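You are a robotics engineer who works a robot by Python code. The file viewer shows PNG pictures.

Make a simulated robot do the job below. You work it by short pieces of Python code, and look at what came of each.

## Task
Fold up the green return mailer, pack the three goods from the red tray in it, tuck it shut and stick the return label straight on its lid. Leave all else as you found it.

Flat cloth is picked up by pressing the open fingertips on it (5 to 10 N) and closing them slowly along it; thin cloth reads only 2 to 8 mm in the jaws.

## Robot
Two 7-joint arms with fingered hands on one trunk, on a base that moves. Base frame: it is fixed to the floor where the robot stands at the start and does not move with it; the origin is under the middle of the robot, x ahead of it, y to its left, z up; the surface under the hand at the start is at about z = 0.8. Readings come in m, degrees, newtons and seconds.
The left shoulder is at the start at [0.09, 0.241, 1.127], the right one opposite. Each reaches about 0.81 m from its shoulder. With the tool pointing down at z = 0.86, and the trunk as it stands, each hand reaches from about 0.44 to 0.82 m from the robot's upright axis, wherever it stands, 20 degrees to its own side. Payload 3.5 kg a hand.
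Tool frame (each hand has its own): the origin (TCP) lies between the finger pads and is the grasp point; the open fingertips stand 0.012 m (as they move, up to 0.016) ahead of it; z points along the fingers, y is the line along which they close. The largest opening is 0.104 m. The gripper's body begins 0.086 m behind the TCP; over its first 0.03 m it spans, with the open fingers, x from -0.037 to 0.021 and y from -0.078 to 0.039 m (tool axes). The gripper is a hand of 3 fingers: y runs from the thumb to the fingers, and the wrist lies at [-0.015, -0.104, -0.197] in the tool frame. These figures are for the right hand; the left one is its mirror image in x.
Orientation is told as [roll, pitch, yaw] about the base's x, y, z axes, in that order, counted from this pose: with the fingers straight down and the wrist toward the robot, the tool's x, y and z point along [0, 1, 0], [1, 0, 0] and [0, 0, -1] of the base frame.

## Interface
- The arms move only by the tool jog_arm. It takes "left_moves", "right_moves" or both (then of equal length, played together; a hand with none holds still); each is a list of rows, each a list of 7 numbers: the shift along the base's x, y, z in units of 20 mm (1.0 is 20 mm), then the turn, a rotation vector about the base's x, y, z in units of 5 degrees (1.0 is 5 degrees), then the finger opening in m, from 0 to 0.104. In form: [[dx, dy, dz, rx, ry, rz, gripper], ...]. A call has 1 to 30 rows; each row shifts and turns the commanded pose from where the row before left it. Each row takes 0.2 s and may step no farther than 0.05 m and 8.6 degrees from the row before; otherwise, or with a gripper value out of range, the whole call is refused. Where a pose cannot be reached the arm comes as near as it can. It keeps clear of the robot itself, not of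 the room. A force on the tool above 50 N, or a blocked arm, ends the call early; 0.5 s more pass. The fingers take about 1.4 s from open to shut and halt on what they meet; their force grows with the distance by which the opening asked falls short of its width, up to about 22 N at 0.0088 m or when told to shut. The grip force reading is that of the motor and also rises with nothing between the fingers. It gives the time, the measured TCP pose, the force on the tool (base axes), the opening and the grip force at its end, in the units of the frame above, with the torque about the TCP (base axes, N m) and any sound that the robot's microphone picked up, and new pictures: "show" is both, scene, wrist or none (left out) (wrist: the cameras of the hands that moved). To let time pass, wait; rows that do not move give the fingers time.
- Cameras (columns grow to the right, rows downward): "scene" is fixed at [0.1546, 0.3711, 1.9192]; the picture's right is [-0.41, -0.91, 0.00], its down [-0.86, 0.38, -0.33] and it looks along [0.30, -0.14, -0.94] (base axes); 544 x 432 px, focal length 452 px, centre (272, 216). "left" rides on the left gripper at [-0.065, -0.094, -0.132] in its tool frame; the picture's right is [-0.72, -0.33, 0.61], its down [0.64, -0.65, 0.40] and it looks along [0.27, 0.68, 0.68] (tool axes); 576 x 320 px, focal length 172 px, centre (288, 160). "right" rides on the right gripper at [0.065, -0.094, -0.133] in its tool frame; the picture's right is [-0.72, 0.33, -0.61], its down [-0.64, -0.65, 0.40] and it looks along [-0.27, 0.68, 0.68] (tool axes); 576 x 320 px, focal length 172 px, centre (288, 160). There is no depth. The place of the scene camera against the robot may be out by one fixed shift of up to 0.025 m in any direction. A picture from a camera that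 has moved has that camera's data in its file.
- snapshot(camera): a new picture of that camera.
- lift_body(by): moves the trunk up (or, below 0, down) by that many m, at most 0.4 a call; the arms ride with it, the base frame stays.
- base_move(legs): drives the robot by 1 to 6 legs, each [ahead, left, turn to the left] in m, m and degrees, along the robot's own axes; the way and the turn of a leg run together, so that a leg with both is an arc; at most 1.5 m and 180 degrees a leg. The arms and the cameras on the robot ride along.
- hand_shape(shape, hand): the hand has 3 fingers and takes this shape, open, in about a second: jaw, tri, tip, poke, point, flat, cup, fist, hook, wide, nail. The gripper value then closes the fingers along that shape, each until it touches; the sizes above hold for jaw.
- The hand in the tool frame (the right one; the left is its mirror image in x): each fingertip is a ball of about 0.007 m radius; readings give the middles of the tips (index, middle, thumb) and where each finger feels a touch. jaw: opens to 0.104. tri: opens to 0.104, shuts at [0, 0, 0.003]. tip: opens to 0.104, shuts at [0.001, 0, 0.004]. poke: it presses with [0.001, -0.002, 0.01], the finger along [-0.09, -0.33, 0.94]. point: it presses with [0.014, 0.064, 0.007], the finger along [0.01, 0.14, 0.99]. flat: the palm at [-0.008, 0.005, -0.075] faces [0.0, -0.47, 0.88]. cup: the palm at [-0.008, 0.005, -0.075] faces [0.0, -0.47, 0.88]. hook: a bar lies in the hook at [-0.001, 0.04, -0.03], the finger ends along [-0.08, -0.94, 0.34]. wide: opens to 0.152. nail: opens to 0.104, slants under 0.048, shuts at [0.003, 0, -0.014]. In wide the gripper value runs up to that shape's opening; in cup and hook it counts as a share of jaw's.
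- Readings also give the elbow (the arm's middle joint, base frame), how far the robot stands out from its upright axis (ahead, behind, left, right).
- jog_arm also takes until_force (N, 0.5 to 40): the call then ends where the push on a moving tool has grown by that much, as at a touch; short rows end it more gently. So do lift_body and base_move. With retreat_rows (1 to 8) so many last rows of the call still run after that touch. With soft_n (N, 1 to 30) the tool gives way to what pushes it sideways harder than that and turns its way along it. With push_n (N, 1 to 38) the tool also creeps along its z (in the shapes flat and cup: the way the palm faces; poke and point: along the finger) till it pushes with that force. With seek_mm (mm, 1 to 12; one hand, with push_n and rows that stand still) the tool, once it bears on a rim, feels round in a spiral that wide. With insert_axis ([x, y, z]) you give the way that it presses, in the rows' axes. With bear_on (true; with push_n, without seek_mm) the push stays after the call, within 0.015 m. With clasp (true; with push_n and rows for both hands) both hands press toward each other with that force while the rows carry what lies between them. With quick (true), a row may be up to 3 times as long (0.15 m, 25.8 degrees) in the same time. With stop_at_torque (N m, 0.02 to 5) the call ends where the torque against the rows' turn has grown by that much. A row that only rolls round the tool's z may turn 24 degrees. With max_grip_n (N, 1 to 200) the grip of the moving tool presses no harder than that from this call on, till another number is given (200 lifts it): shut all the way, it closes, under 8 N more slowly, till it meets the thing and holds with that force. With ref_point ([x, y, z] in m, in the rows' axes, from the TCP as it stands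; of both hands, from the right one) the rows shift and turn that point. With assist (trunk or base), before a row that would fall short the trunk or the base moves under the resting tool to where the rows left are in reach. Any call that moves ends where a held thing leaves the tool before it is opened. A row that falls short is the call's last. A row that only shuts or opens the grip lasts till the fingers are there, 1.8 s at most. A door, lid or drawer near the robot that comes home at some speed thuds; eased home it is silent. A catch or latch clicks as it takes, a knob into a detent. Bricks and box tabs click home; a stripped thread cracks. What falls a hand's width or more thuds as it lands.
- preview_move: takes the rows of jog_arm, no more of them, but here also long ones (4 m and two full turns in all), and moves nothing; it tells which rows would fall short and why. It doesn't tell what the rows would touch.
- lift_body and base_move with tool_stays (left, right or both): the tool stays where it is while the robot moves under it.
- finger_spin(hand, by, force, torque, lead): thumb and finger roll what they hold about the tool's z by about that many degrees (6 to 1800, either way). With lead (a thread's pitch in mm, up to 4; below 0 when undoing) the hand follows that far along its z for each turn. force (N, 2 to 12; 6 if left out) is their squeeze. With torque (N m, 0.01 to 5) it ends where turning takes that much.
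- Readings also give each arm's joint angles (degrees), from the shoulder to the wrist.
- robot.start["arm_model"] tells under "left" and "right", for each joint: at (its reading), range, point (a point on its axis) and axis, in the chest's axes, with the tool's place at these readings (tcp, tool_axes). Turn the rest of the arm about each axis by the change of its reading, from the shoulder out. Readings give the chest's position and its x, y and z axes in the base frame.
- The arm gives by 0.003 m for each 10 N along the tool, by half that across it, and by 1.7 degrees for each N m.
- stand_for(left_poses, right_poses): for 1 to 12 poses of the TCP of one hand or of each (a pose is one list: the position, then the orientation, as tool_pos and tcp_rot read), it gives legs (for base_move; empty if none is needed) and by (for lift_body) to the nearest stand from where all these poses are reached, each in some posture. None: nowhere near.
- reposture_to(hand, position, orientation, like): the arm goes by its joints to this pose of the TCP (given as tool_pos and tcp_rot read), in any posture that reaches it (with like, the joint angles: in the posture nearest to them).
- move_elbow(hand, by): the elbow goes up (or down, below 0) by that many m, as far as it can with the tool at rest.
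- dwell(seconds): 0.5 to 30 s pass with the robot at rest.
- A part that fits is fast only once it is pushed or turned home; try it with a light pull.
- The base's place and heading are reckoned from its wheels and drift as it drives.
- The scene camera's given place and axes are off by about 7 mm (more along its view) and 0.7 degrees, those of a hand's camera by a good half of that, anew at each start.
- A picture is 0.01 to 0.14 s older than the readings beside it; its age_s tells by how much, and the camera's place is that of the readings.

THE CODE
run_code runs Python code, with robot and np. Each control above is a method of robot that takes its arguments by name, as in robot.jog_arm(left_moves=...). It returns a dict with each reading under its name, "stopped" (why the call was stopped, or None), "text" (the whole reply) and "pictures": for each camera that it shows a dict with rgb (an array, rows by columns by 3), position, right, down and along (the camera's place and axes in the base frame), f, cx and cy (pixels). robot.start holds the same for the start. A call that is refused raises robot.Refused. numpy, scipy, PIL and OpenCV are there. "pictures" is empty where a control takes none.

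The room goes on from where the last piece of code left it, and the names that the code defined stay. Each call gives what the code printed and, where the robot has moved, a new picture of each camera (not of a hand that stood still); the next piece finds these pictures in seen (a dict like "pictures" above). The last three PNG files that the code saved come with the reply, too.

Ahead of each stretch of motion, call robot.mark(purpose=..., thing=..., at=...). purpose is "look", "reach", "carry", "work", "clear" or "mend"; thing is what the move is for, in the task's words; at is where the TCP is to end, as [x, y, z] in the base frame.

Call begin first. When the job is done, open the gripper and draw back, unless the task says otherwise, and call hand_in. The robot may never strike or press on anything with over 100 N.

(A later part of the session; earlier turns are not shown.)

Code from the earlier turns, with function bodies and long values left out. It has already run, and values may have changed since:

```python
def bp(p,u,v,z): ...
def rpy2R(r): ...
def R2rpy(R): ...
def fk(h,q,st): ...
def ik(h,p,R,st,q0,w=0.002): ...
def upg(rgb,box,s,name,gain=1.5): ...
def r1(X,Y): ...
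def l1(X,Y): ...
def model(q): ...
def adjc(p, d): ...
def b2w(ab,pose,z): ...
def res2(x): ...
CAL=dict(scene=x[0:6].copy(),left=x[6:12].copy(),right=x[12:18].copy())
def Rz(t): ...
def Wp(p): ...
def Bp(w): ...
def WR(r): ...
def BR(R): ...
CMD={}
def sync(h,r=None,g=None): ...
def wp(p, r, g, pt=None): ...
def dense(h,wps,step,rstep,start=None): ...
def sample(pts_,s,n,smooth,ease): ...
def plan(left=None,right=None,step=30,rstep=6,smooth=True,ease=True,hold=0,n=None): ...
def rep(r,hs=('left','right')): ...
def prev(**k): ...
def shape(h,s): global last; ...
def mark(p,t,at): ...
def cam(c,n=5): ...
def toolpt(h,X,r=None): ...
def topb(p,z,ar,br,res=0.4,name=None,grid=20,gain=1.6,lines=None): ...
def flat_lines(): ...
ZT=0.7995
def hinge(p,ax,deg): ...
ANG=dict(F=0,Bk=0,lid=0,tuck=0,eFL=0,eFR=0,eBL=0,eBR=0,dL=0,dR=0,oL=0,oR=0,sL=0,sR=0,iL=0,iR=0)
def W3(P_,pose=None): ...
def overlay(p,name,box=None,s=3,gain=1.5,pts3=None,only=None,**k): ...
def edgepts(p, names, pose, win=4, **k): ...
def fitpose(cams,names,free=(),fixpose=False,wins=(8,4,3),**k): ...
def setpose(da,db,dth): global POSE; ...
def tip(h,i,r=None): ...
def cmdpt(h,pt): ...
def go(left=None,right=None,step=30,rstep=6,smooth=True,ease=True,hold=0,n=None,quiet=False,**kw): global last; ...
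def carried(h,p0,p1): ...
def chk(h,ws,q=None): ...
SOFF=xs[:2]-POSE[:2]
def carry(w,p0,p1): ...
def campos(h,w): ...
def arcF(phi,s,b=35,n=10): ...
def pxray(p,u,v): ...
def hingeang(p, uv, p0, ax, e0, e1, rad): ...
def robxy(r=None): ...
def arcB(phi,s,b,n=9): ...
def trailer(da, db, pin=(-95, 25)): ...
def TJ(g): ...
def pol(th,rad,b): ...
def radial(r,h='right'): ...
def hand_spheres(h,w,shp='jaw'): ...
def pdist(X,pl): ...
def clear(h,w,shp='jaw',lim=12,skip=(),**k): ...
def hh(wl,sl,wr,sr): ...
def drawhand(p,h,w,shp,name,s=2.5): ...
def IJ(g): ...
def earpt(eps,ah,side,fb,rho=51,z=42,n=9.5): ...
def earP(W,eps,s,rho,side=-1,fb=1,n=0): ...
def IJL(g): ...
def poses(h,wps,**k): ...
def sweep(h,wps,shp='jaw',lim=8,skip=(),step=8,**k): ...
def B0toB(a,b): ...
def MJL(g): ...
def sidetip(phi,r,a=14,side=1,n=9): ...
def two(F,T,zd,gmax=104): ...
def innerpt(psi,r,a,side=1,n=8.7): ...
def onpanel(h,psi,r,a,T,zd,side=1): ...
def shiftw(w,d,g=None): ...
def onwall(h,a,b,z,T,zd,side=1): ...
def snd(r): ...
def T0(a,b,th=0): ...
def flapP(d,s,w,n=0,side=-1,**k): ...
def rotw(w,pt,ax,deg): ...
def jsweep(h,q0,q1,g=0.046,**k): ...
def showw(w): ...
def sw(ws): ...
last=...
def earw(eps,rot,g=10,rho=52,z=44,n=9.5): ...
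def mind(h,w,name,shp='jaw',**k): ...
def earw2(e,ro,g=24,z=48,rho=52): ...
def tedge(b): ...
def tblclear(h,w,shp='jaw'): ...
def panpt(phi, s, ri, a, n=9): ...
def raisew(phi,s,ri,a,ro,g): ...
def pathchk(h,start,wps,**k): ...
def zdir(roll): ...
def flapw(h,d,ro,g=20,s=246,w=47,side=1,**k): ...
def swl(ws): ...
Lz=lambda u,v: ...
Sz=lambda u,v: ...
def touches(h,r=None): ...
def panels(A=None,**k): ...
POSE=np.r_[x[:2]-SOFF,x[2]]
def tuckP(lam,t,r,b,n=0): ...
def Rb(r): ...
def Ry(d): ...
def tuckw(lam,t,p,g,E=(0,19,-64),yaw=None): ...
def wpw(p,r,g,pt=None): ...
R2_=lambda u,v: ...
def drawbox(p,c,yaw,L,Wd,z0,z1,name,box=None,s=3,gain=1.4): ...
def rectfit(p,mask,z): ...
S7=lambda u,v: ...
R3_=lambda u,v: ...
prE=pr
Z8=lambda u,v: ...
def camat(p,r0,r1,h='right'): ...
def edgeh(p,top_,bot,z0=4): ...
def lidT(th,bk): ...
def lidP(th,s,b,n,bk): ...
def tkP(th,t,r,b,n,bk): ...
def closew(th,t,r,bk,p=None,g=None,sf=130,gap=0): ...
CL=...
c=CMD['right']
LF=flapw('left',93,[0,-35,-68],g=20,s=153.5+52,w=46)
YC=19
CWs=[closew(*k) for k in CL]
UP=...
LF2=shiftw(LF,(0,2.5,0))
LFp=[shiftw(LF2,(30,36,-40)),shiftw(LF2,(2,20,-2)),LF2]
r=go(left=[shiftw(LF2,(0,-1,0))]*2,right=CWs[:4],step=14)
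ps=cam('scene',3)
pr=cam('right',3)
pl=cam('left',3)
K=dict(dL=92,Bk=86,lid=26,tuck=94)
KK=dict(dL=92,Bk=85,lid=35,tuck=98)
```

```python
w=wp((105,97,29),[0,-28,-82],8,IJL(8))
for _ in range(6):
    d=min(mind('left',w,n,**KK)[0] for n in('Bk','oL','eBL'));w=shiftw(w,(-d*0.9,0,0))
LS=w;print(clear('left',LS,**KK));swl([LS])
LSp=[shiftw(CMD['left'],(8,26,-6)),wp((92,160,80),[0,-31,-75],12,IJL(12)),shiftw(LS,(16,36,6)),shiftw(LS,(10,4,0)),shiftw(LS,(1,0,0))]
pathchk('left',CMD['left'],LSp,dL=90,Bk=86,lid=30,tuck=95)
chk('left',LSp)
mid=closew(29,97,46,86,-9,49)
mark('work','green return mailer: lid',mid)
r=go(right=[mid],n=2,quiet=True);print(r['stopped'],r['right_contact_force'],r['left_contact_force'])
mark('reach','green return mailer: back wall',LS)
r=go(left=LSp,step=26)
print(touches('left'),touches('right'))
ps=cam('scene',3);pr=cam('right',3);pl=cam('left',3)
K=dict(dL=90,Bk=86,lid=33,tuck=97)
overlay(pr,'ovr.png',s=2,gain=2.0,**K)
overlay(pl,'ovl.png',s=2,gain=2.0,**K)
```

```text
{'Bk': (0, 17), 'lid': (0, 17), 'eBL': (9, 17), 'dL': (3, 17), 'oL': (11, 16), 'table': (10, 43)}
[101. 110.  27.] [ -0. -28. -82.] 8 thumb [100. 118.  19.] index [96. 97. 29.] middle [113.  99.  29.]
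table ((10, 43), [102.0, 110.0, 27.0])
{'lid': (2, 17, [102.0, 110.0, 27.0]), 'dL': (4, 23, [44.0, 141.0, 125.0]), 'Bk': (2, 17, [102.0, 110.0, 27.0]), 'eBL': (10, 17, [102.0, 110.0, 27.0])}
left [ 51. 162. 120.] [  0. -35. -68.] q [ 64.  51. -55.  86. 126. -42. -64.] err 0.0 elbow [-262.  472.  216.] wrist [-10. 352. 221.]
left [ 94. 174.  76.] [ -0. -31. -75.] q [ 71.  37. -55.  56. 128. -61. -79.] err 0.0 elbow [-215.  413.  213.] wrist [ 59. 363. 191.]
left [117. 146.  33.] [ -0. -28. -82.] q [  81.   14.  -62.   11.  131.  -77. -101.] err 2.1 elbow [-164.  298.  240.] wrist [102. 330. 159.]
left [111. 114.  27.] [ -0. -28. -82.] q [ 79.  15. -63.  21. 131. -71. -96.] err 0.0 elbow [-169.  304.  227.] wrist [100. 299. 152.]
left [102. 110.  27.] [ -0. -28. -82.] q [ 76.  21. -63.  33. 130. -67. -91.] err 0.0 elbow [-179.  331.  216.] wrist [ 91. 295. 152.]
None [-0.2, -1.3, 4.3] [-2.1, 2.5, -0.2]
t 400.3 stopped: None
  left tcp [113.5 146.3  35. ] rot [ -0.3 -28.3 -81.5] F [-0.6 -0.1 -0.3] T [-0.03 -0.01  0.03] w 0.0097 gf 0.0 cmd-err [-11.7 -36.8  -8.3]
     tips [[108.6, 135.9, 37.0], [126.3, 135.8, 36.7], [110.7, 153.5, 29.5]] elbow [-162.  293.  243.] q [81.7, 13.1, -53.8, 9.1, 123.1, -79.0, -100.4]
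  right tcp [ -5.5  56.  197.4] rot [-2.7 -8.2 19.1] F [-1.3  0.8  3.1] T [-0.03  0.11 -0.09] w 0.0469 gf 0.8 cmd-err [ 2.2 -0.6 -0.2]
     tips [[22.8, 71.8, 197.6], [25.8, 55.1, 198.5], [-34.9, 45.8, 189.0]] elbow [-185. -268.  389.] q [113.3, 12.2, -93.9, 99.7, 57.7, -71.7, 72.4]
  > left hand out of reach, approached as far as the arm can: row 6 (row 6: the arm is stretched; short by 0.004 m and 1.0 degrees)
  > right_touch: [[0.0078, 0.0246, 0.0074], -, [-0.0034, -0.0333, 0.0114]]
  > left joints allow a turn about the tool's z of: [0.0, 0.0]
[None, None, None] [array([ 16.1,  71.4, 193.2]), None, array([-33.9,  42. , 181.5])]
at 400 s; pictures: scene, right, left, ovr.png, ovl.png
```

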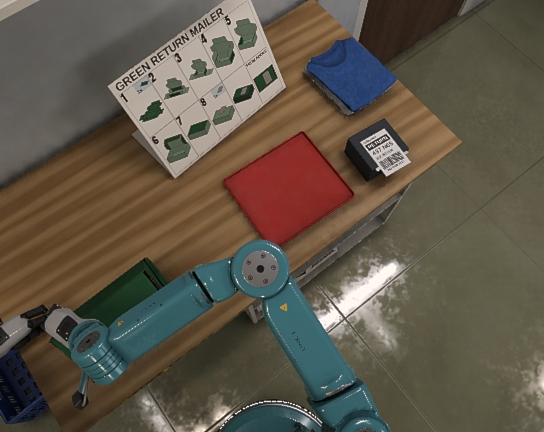

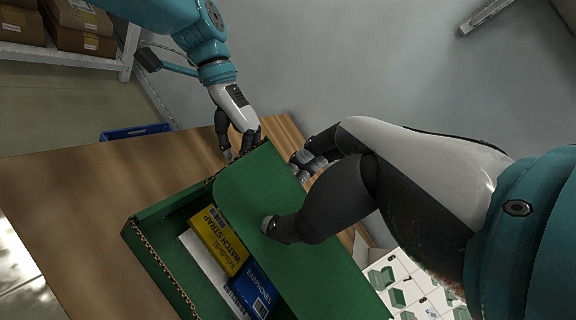

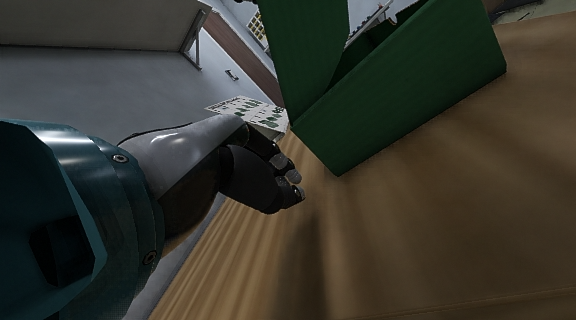

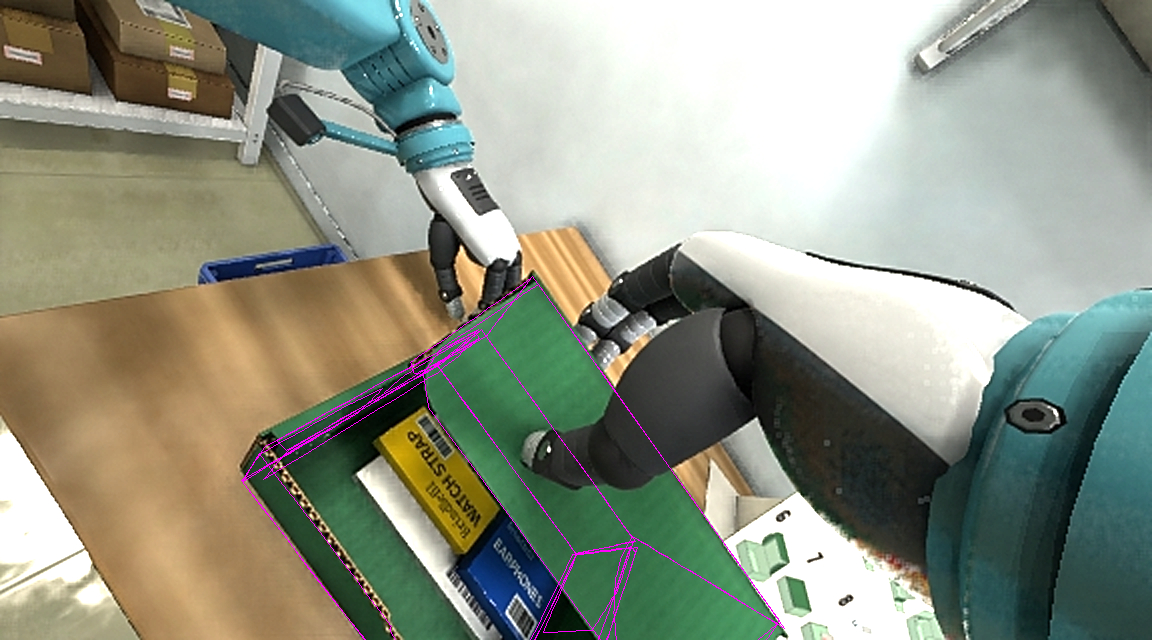

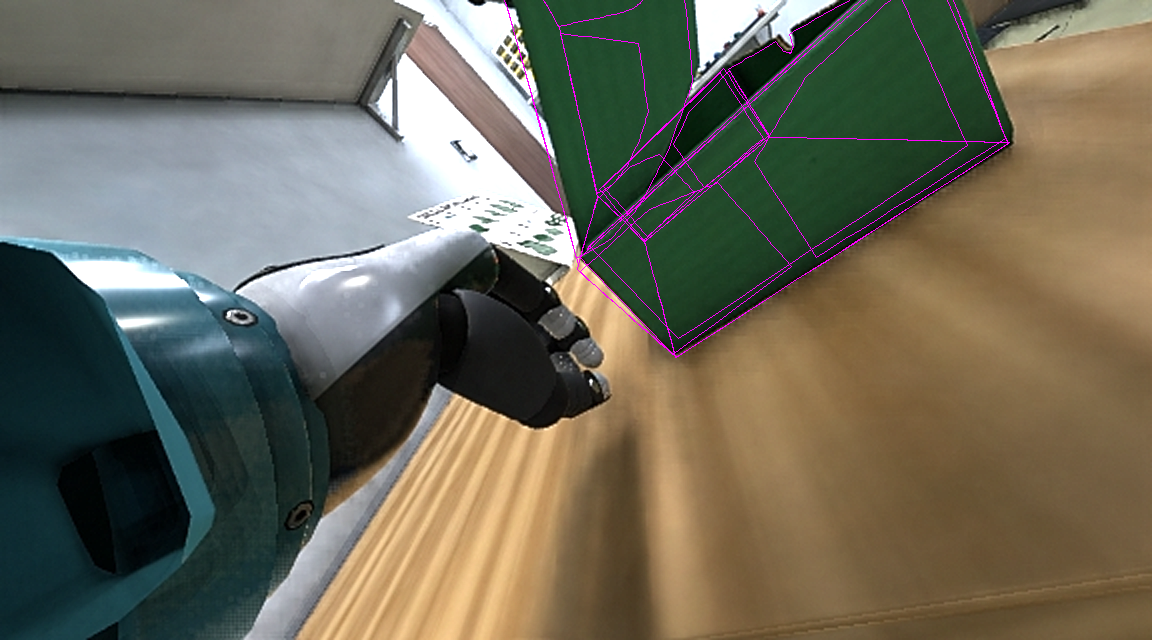

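```python
sync('left',last,0.008)
KK['Bk']=86.5
w=wp((105,97,29),[0,-26,-78],8,IJL(8))
for _ in range(6):
    d=min(mind('left',w,n,**KK)[0] for n in('Bk','oL','eBL'));w=shiftw(w,(-d*0.9,0,0))
LS=w;print(clear('left',LS,**KK));swl([LS])
r=go(left=[shiftw(LS,(8,4,0))],n=3,quiet=None)
r=go(left=[shiftw(LS,(-5,0,0))],n=4,ease=False,until_force=1.0,quiet=None)
print(touches('left'))
```

```text
{'Bk': (0, 17), 'lid': (0, 17), 'eBL': (6, 42), 'dL': (5, 16), 'oL': (8, 42), 'sL': (12, 16), 'table': (11, 43)}
[ 98. 110.  27.] [  0. -26. -78.] 8 thumb [ 96. 119.  19.] index [94. 97. 29.] middle [111. 100.  29.]
t 401.4 stopped: None
  left tcp [108.3 111.7  26.7] rot [  0.2 -25.6 -77.8] F [-0.5 -0.6 -0.1] T [0.03 0.   0.04] w 0.0077 gf 0.0 cmd-err [-2.4  2.2  0.4]
     tips [[104.8, 98.8, 27.7], [120.7, 102.8, 28.5], [105.7, 121.0, 18.3]] elbow [-184.  347.  208.] q [73.7, 23.3, -59.5, 41.8, 122.0, -61.0, -82.5]
  > right_touch: [[0.0081, 0.0251, 0.0071], -, [-0.0049, -0.0335, 0.0113]]
  > left joints allow a turn about the tool's z of: [10.0, -30.0]
t 403.0 stopped: stopped in row 4 (left hand): the force on the tool changed by as much as was asked; the commanded pose now lies on the row's line, as far along as the tool got
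  left tcp [ 95.9 108.6  28.7] rot [  0.2 -25.7 -77.8] F [ 0.9 -0.8 -0.3] T [0.04 0.09 0.08] w 0.0077 gf 0.1 cmd-err [-0.6  2.  -1.6]
     tips [[92.4, 95.8, 29.7], [108.4, 99.7, 30.5], [93.4, 117.9, 20.3]] elbow [-191.  364.  200.] q [71.7, 26.2, -59.7, 49.4, 121.1, -58.3, -79.0]
  > left_touch: [[-0.0154, 0.0255, -0.0443], -, -]
  > right_touch: [[0.0085, 0.0256, 0.0074], -, [-0.0035, -0.0341, 0.0106]]
  > left joints allow a turn about the tool's z of: [20.0, -30.0]
  > stopped in row 4 (left hand): the force on the tool changed by as much as was asked; the commanded pose now lies on the row's line, as far along as the tool got
[array([ 81.5, 101.6,  79.6]), None, None]
at 403 s; pictures: scene, left
```

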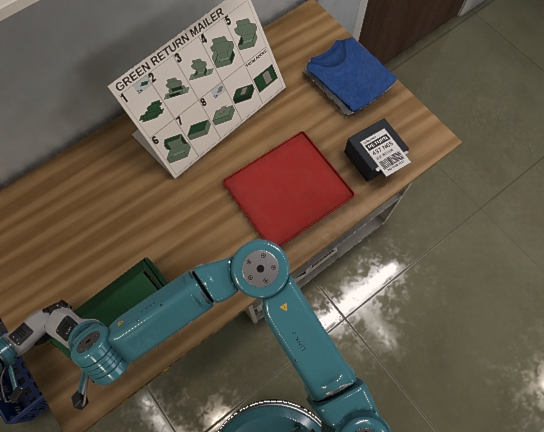

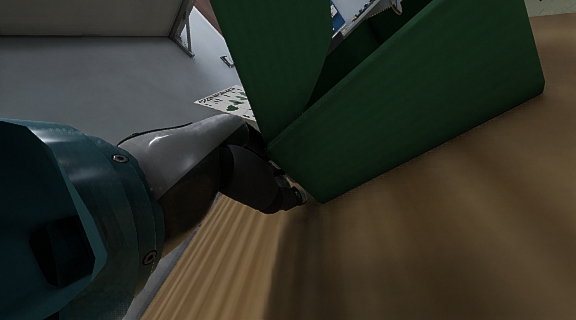

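```python
CL2=[(37,101,47,88,None,None),(47,106,45,88,None,None),(57,109,43,88,None,None),(64,110,39,88,None,None),(72,108,31,88,None,None)]
CW2=[closew(*k,sf=132,gap=1) for k in CL2]
sw([CMD['right']]+CW2)
for k,w in zip(CL2,CW2): print(k[:3],clear('right',w,Bk=k[3],lid=90-k[3]+k[0],tuck=k[1],dL=91),np.round(tkP(k[0],k[1],72,0,1.5,88)))
mark('work','green return mailer: lid',CW2[2])
r=go(right=CW2[:3],step=12,rstep=4)
print(touches('left'),touches('right'))
ps=cam('scene',3);pr=cam('right',3);pl=cam('left',3)
K=dict(dL=90,Bk=88,lid=59,tuck=109)
overlay(pr,'ovr.png',s=2,gain=2.2,**K)
overlay(ps,'ov.png',box=(0,200,260,432),s=4,gain=1.6,**K)
```

```text
[ -3.  55. 197.] [-3. -9. 19.] 49 thumb [-33.  45. 189.] index [ 25.  72. 198.]
[-21.  55. 181.] [ -6. -17.  20.] 49 thumb [-49.  45. 169.] index [  7.  72. 187.]
[-36.  55. 162.] [-11. -29.  22.] 46 thumb [-59.  45. 144.] index [-11.  71. 172.]
[-47.  55. 140.] [-17. -40.  25.] 43 thumb [-66.  45. 120.] index [-26.  70. 155.]
[-53.  54. 126.] [-20. -44.  27.] 40 thumb [-69.  45. 105.] index [-35.  68. 142.]
[-59.  53. 112.] [-20. -45.  27.] 34 thumb [-72.  45.  92.] index [-43.  66. 125.]
(37, 101, 47) {'lid': (-2, 23), 'tuck': (0, 43)} [-59.   0. 145.]
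(47, 106, 45) {'lid': (-2, 23), 'tuck': (0, 43)} [-63.   0. 116.]
(57, 109, 43) {'lid': (-2, 23), 'tuck': (0, 43)} [-64.   0.  89.]
(64, 110, 39) {'lid': (-2, 23), 'tuck': (0, 43)} [-64.   0.  71.]
(72, 108, 31) {'F': (7, 43), 'lid': (-1, 23), 'tuck': (0, 43)} [-64.   0.  51.]
t 405.3 stopped: None
  left tcp [ 95.7 108.5  28.9] rot [  0.1 -25.6 -78. ] F [ 1.7 -0.6 -0.4] T [0.05 0.04 0.  ] w 0.0078 gf 0.0 cmd-err [-0.4  2.1 -1.8]
     tips [[92.2, 95.6, 29.9], [108.2, 99.5, 30.7], [93.2, 117.8, 20.5]] elbow [-193.  362.  202.] q [71.7, 26.2, -59.7, 49.4, 121.1, -58.2, -79.0]
  right tcp [-50.3  54.3 142.3] rot [-15.8 -39.2  24.4] F [-1.5  0.6  2.3] T [-0.01  0.08 -0.04] w 0.0422 gf 2.2 cmd-err [ 2.9  0.2 -1.9]
     tips [[-29.0, 69.9, 156.0], [-26.5, 52.3, 159.2], [-69.1, 46.2, 121.4]] elbow [-179. -240.  332.] q [104.6, 6.7, -114.0, 121.6, 5.9, -95.6, 101.3]
  > left_touch: [[-0.0162, 0.0258, -0.0438], -, -]
  > right_touch: [[0.0069, 0.025, 0.0069], -, [-0.0034, -0.0288, 0.0108]]
  > right joints allow a turn about the tool's z of: [30.0, -360.0]
[array([ 80.7, 100.8,  79.5]), None, None] [array([-29.7,  68.9, 151.5]), None, array([-62.6,  41.9, 116.8])]
at 405 s; pictures: scene, right, ovr.png, ov.png
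```

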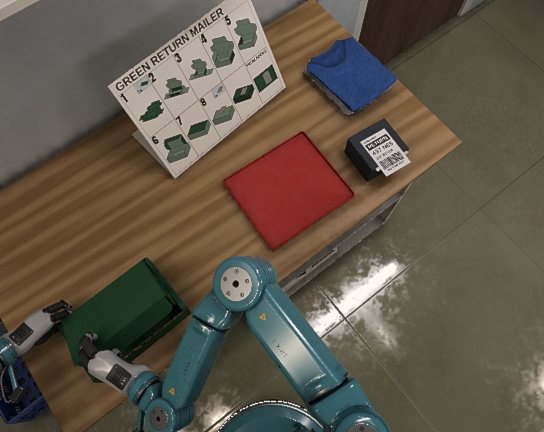

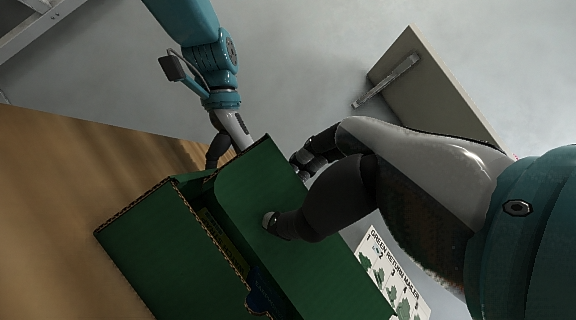

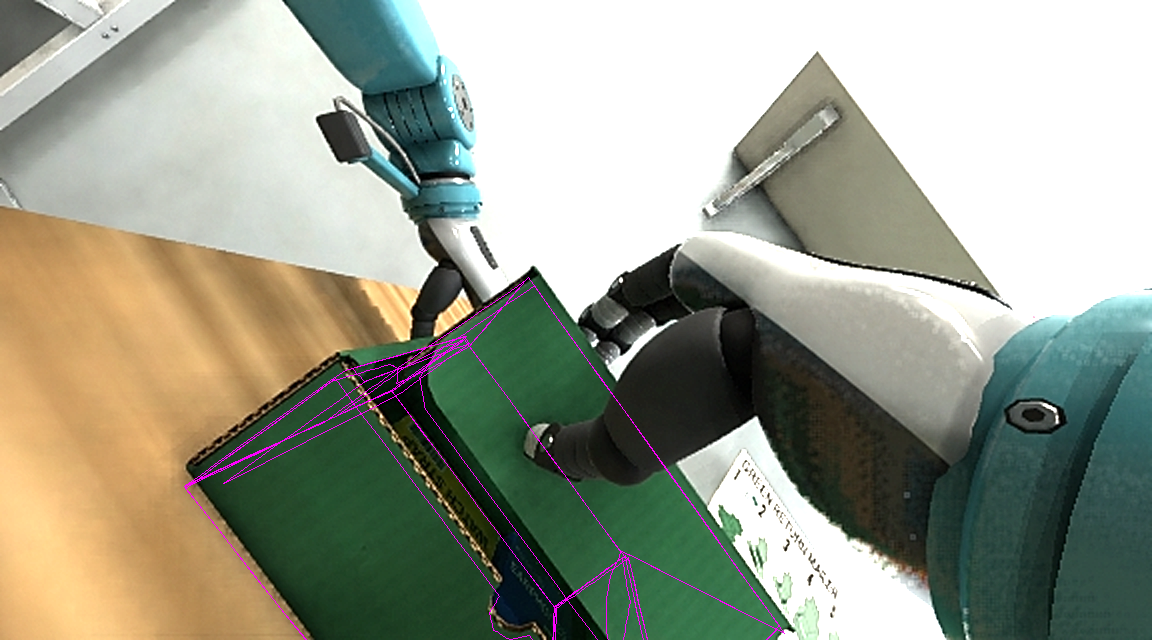

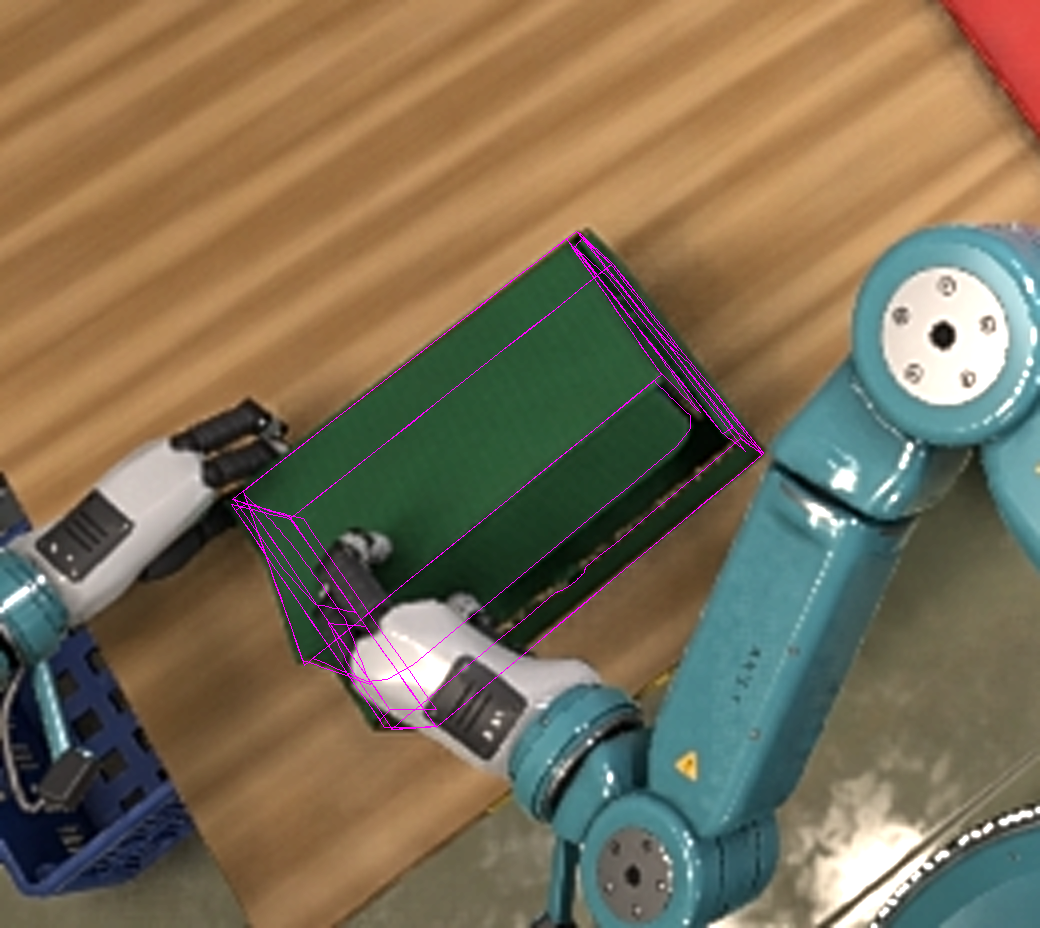

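```python
def pressw(th,p,g,s=131,bk=88,b=64,dz=0):
    R=Ry(p)@Rb([0,0,YC]);return wp(lidP(th,s,b,8.5,bk)+[0,0,dz],R,g,IJ(g))
PW=[pressw(73,-36,52),pressw(76,-28,60),pressw(83,-26,60),pressw(88,-25,60)]
sw(CW2[3:]+PW)
for th,w in zip((73,76,83,88),PW): print(th,clear('right',w,Bk=88,lid=2+th,tuck=97,dL=90))
mark('work','green return mailer: tuck into the front wall',CW2[-1])
r=go(right=CW2[3:],step=8,rstep=4,quiet=None)
print(touches('right'))
pr=cam('right',3)
overlay(pr,'ovr.png',s=2,gain=2.2,dL=90,Bk=88,lid=74,tuck=108)
```

```text
[-53.  54. 126.] [-20. -44.  27.] 40 thumb [-69.  45. 105.] index [-35.  68. 142.]
[-59.  53. 112.] [-20. -45.  27.] 34 thumb [-72.  45.  92.] index [-43.  66. 125.]
[-68.  47. 109.] [-13. -34.  23.] 52 thumb [-92.  37.  88.] index [-42.  64. 123.]
[-76.  46. 104.] [-10. -26.  21.] 60 thumb [-106.   34.   85.] index [-44.  64. 117.]
[-80.  46.  90.] [ -9. -24.  21.] 60 thumb [-111.   34.   72.] index [-48.  64. 101.]
[-82.  46.  79.] [ -9. -24.  21.] 60 thumb [-113.   34.   61.] index [-50.  64.  90.]
73 {'F': (6, 43), 'lid': (-1, 23)}
76 {'lid': (-1, 23)}
83 {'lid': (0, 23)}
88 {'lid': (0, 23)}
t 406.5 stopped: None
  right tcp [-60.9  53.5 113. ] rot [-19.2 -44.6  26.5] F [-1.4  0.3  0.9] T [ 0.04  0.07 -0.06] w 0.0393 gf 5.3 cmd-err [ 1.4 -0.6 -1.4]
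     tips [[-41.8, 68.0, 128.3], [-38.8, 51.0, 132.5], [-75.4, 46.0, 93.1]] elbow [-184. -235.  289.] q [96.5, 5.3, -118.8, 120.3, -7.7, -101.7, 100.8]
  > left_touch: [[-0.0173, 0.0268, -0.044], -, -]
  > right_touch: [[0.0068, 0.0226, 0.0055], -, [-0.0039, -0.0261, 0.0102]]
  > right joints allow a turn about the tool's z of: [70.0, -360.0]
[array([-43.9,  67.2, 123.6]), None, array([-69.1,  41.5,  88.7])]
at 406 s; pictures: scene, right, ovr.png
```

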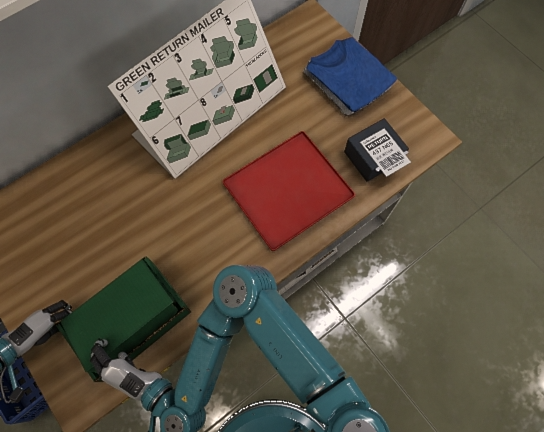

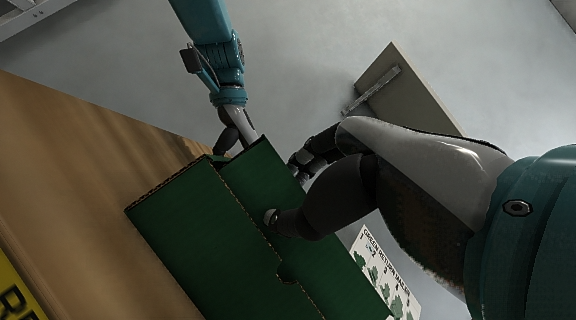

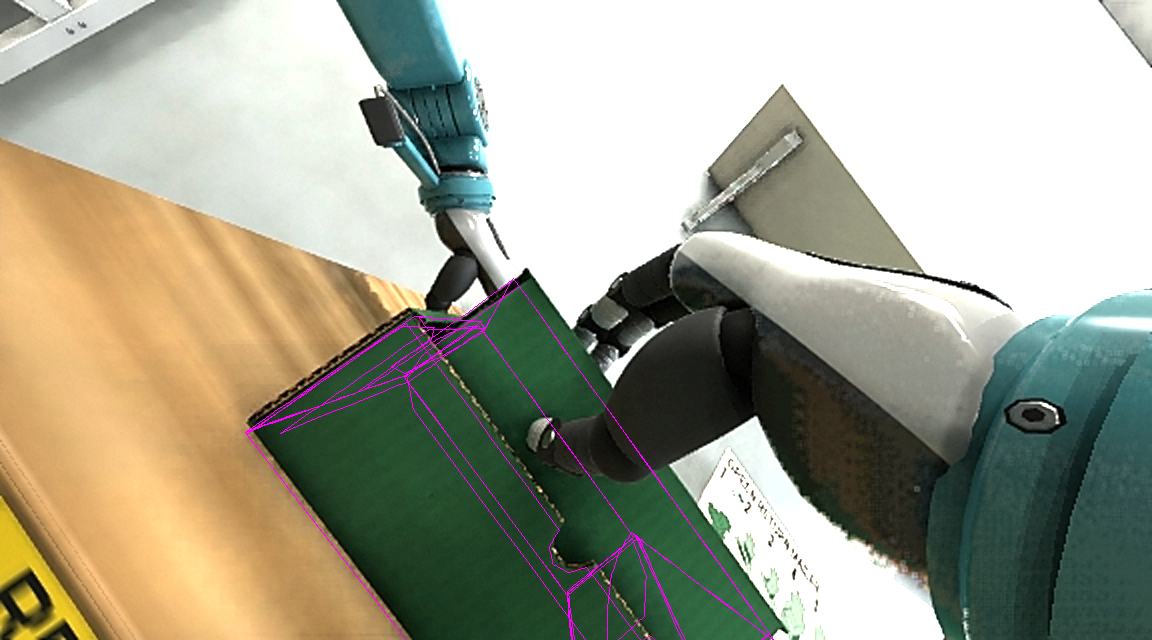

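```python
mark('work','green return mailer: lid',PW[-1])
r=go(right=PW,step=9,rstep=4,quiet=None)
print(touches('right'))
r=go(right=[shiftw(PW[-1],(0,0,-14))],n=4,ease=False,until_force=6)
print(touches('right'))
pr=cam('right',3);ps=cam('scene',3)
K=dict(dL=90,Bk=88,lid=92,tuck=88)
overlay(pr,'ovr.png',s=2,gain=2.2,**K)
overlay(ps,'ov.png',box=(20,230,230,410),s=5,gain=1.6,**K)
```

```text
t 408.5 stopped: None
  right tcp [-83.4  45.8  80.8] rot [ -8.4 -23.7  20.5] F [-0.1  0.1  1.2] T [ 0.04 -0.07 -0.05] w 0.0603 gf 0.2 cmd-err [ 1.6  0.4 -1.8]
     tips [[-51.1, 64.3, 92.1], [-46.1, 47.9, 93.5], [-115.1, 33.2, 63.0]] elbow [-187. -267.  285.] q [94.4, 11.8, -107.2, 122.6, 13.8, -90.7, 95.0]
  > right_touch: [[0.0084, 0.0378, 0.0099], [-0.0075, 0.038, 0.0138], -]
  > right joints allow a turn about the tool's z of: [80.0, -90.0]
[array([-49.2,  65.9,  85.9]), array([-42.8,  50.9,  84.6]), None]
t 409.9 stopped: stopped in row 4 (right hand): the force on the tool changed by as much as was asked; the commanded pose now lies on the row's line, as far along as the tool got
  left tcp [ 95.7 108.5  28.6] rot [  0.1 -25.7 -78. ] F [ 0.7 -0.2  0. ] T [0.01 0.02 0.  ] w 0.0072 gf 0.1 cmd-err [-0.4  2.1 -1.5]
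     tips [[92.5, 95.6, 28.1], [108.2, 99.5, 30.4], [93.3, 117.8, 20.2]] elbow [-196.  364.  200.] q [71.7, 26.3, -59.7, 49.4, 121.1, -58.2, -79.1]
  right tcp [-83.   47.1  72.9] rot [ -8.4 -23.8  20.5] F [ 0.4 -0.7  2.9] T [ 0.05 -0.13 -0.04] w 0.0604 gf 0.2 cmd-err [ 1.1 -1.   0. ]
     tips [[-51.3, 65.3, 82.6], [-46.2, 48.6, 85.3], [-114.6, 34.5, 55.0]] elbow [-184. -266.  276.] q [93.1, 11.7, -107.7, 121.9, 12.2, -90.4, 95.1]
  > right_touch: [[0.0094, 0.0398, 0.0115], -, -]
  > right joints allow a turn about the tool's z of: [80.0, -90.0]
  > stopped in row 4 (right hand): the force on the tool changed by as much as was asked; the commanded pose now lies on the row's line, as far along as the tool got
[array([-46.7,  68.8,  77.3]), None, None]
at 410 s; pictures: scene, right, ovr.png, ov.png
```

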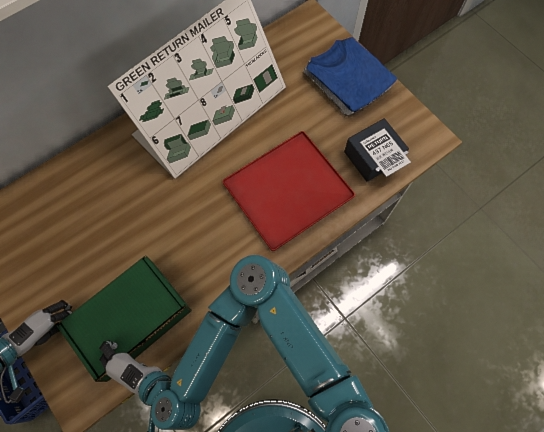

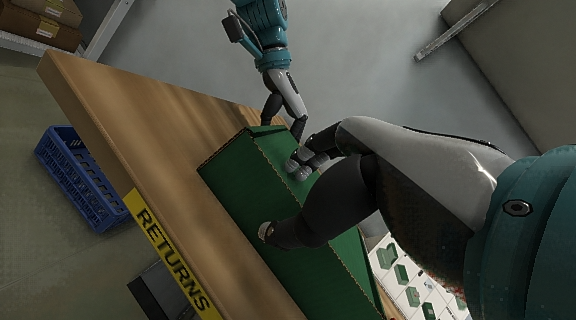

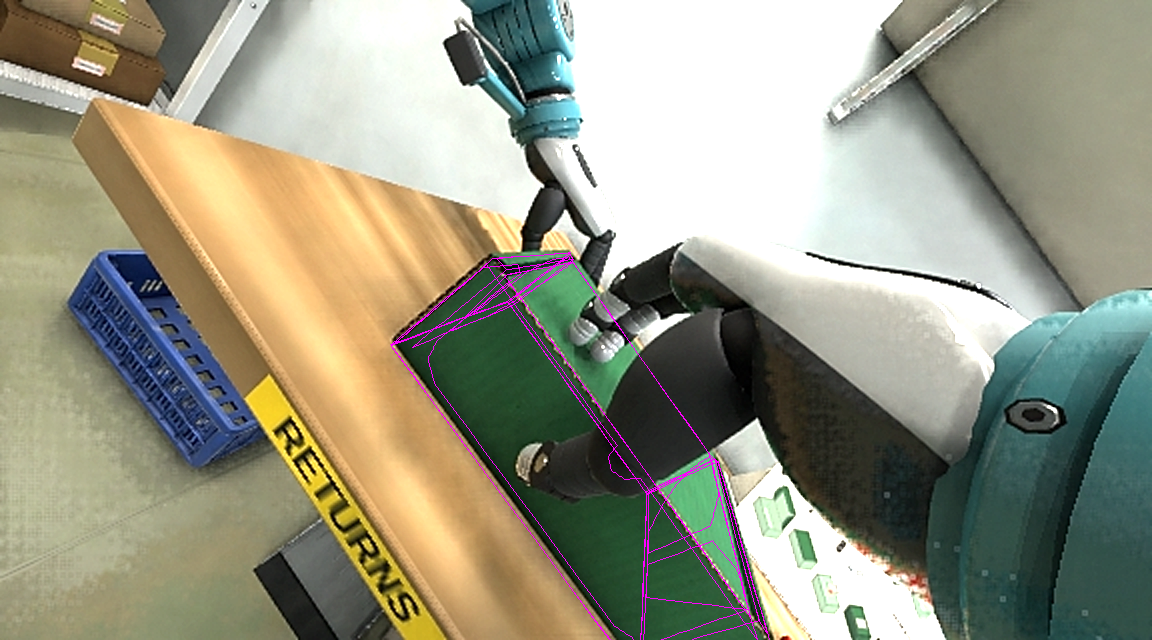

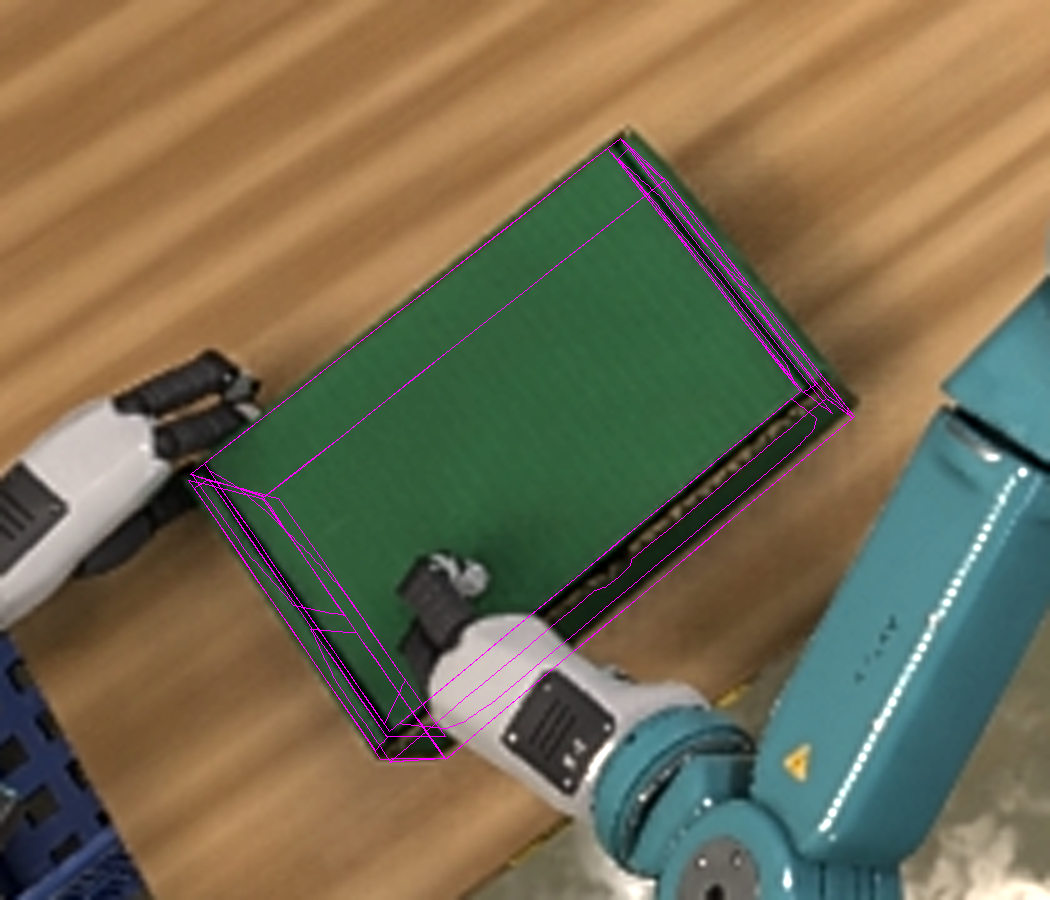

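```python
print(POSE,SOFF,ZT,CAL,ANG)
ps=cam('scene',3)
upg(ps['rgb'],(150,60,450,360),3,'s.png',1.0)
```

```text
[0.42691788 0.6295871  0.3016892 ] [-0.00046614 -0.00129263] 0.7995 {'scene': array([-0.00028993, -0.00747853,  0.01245714,  0.01098686, -0.00902426,
       -0.00315885]), 'left': array([-0.00039419,  0.00211734, -0.00713806, -0.00172174,  0.00335258,
        0.00111185]), 'right': array([ 0.00041938, -0.00074863,  0.00742287, -0.00172207,  0.0040666 ,
        0.00341039])} {'F': 88.5, 'Bk': 85, 'lid': -0.5, 'tuck': 61, 'eFL': 90, 'eFR': 90, 'eBL': 90, 'eBR': 90, 'dL': 80, 'dR': 91, 'oL': 90, 'oR': 90, 'sL': 90, 'sR': 90, 'iL': 90, 'iR': 90, 'tilt': 0, 'rear': 0, 'rollR': 0, 'rollL': 0}
at 410 s; pictures: s.png
```

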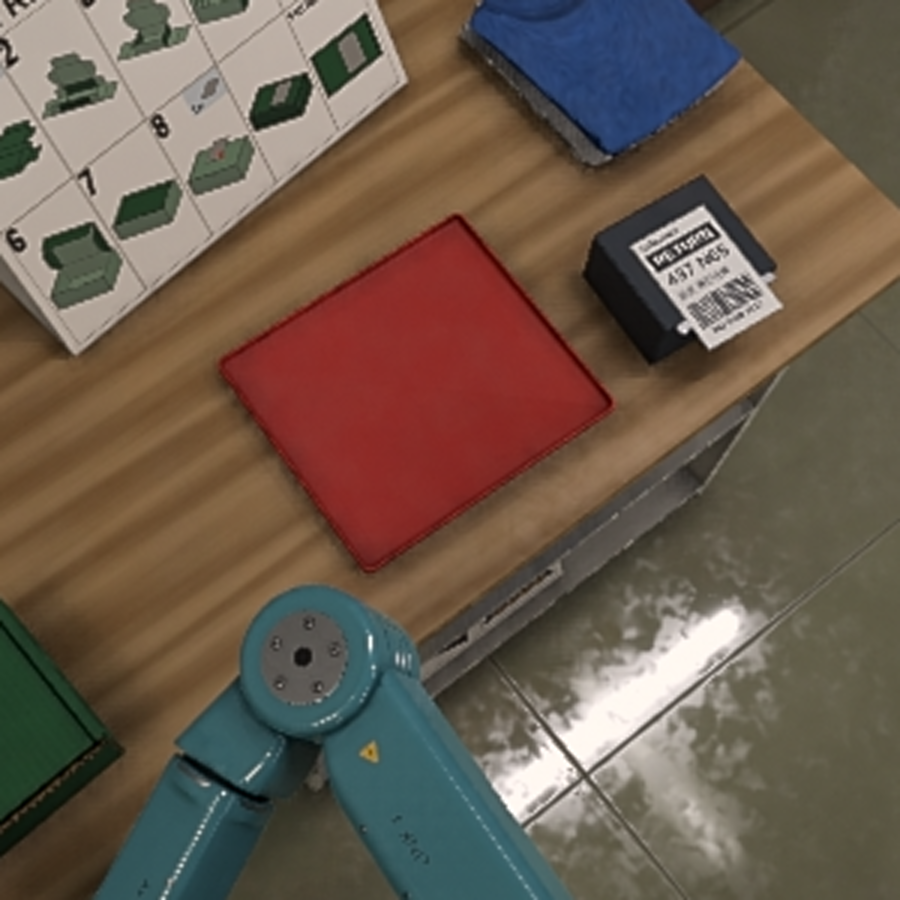

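```python
ps=cam('scene',9)
upg(ps['rgb'],(0,0,544,432),2,'s.png',1.2)
upg(ps['rgb'],(335,108,425,190),11,'s2.png',1.3)
upg(ps['rgb'],(190,55,295,135),10,'s3.png',1.2)
```

```text
at 410 s; pictures: s.png, s2.png, s3.png
```

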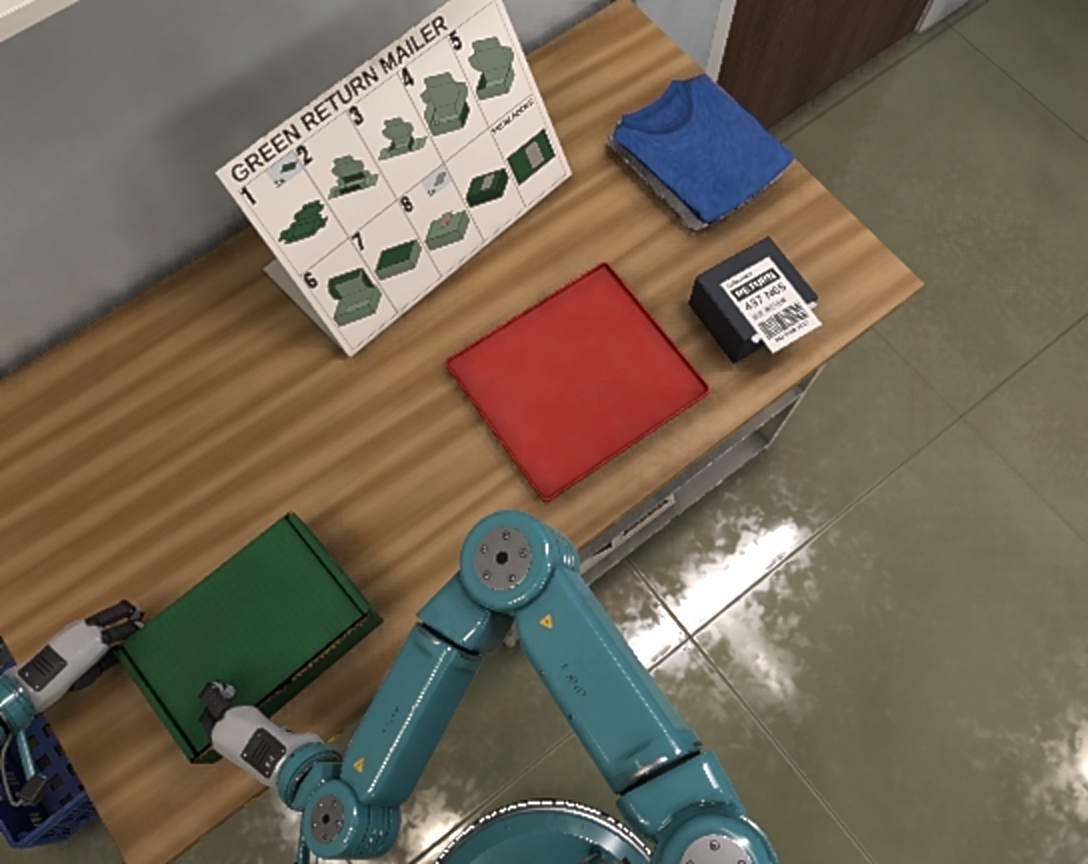

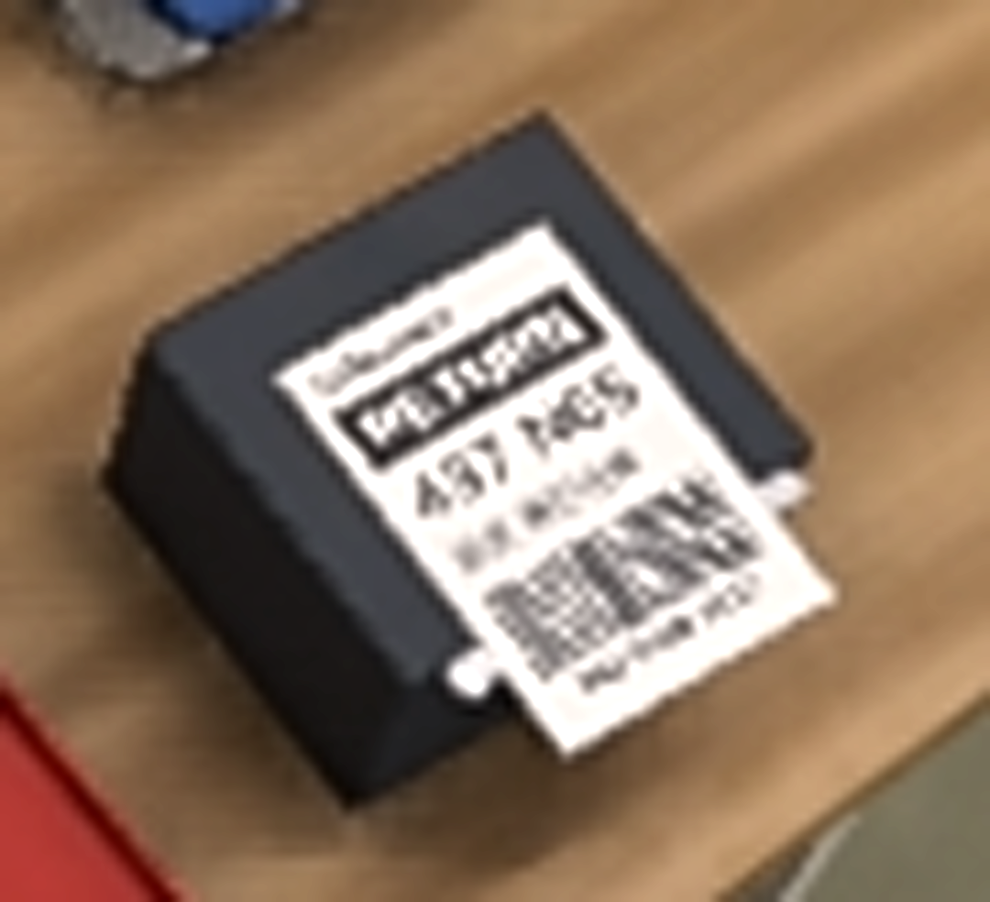

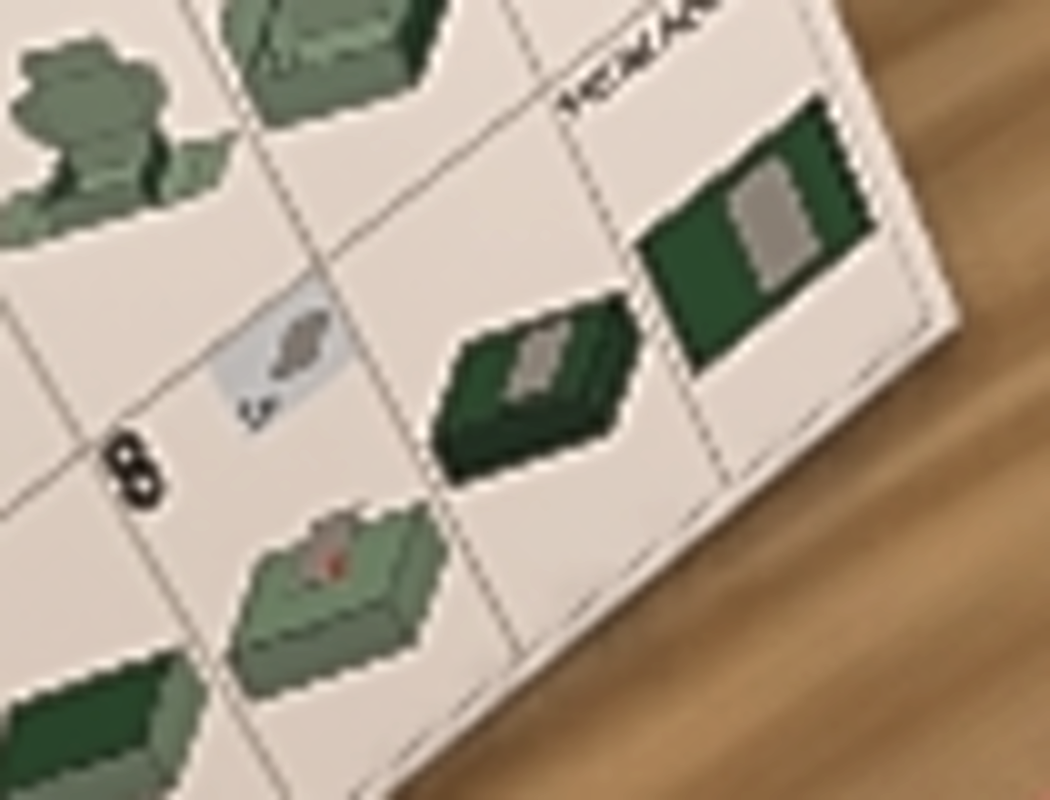

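```python
f=lambda x,y:(335+x/11,108+y/11)
print(edgeh(ps,f(152,343),f(100,483),0), edgeh(ps,f(412,688),f(350,810),0))
for z in (0.06,0.07,0.08,0.09):
    D=[bp(ps,*f(*c),ZT+z)[:2] for c in [(152,343),(541,110),(818,445),(412,688)]]
    L=[bp(ps,*f(*c),ZT+z)[:2] for c in [(273,376),(545,221),(839,598),(567,758)]]
    print(z,np.round(D,4).tolist(),[round(np.linalg.norm(D[i]-D[(i+1)%4])*1000,1) for i in range(4)])
    print('   L',np.round(L,4).tolist(),[round(np.linalg.norm(L[i]-L[(i+1)%4])*1000,1) for i in range(4)],[round(np.degrees(np.arctan2(*(L[i]-L[(i+1)%4])[::-1])),1) for i in range(4)])
upg(prE['rgb'],(0,0,576,320),2,'e.png',1.4)
print(prE['position'],prE['along'])
pr=cam('right',5); upg(pr['rgb'],(0,0,576,320),2,'r.png',1.5)
pl=cam('left',5); upg(pl['rgb'],(0,0,576,320),2,'l.png',1.5)
```

```text
(np.float64(71.0), np.float64(2.3), array([ 0.6305, -0.0454])) (np.float64(69.5), np.float64(1.3), array([ 0.5257, -0.0607]))
0.06 [[0.6339, -0.0515], [0.6529, -0.1674], [0.5454, -0.1832], [0.528, -0.0653]] [np.float64(117.4), np.float64(108.8), np.float64(119.2), np.float64(106.8)]
   L [[0.6142, -0.0738], [0.6252, -0.1534], [0.5081, -0.1677], [0.4976, -0.0896]] [np.float64(80.3), np.float64(118.0), np.float64(78.7), np.float64(117.7)] [np.float64(97.9), np.float64(7.0), np.float64(-82.3), np.float64(-172.3)]
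0.07 [[0.6294, -0.0475], [0.6483, -0.1623], [0.5417, -0.178], [0.5245, -0.0612]] [np.float64(116.3), np.float64(107.7), np.float64(118.1), np.float64(105.8)]
   L [[0.6099, -0.0696], [0.6209, -0.1484], [0.5048, -0.1626], [0.4944, -0.0853]] [np.float64(79.6), np.float64(116.9), np.float64(78.0), np.float64(116.6)] [np.float64(97.9), np.float64(7.0), np.float64(-82.3), np.float64(-172.3)]
0.08 [[0.625, -0.0436], [0.6436, -0.1572], [0.5381, -0.1728], [0.521, -0.0571]] [np.float64(115.2), np.float64(106.7), np.float64(116.9), np.float64(104.8)]
   L [[0.6057, -0.0654], [0.6165, -0.1435], [0.5016, -0.1575], [0.4912, -0.0809]] [np.float64(78.8), np.float64(115.8), np.float64(77.2), np.float64(115.5)] [np.float64(97.9), np.float64(7.0), np.float64(-82.3), np.float64(-172.3)]
0.09 [[0.6205, -0.0396], [0.639, -0.1521], [0.5345, -0.1675], [0.5176, -0.053]] [np.float64(114.0), np.float64(105.6), np.float64(115.8), np.float64(103.8)]
   L [[0.6014, -0.0612], [0.6121, -0.1385], [0.4983, -0.1524], [0.4881, -0.0766]] [np.float64(78.0), np.float64(114.7), np.float64(76.5), np.float64(114.3)] [np.float64(97.9), np.float64(7.0), np.float64(-82.3), np.float64(-172.3)]
[0.41926348 0.08807314 0.98759798] [ 0.73108301 -0.05499779 -0.68002051]
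at 410 s; pictures: e.png, r.png, l.png
```

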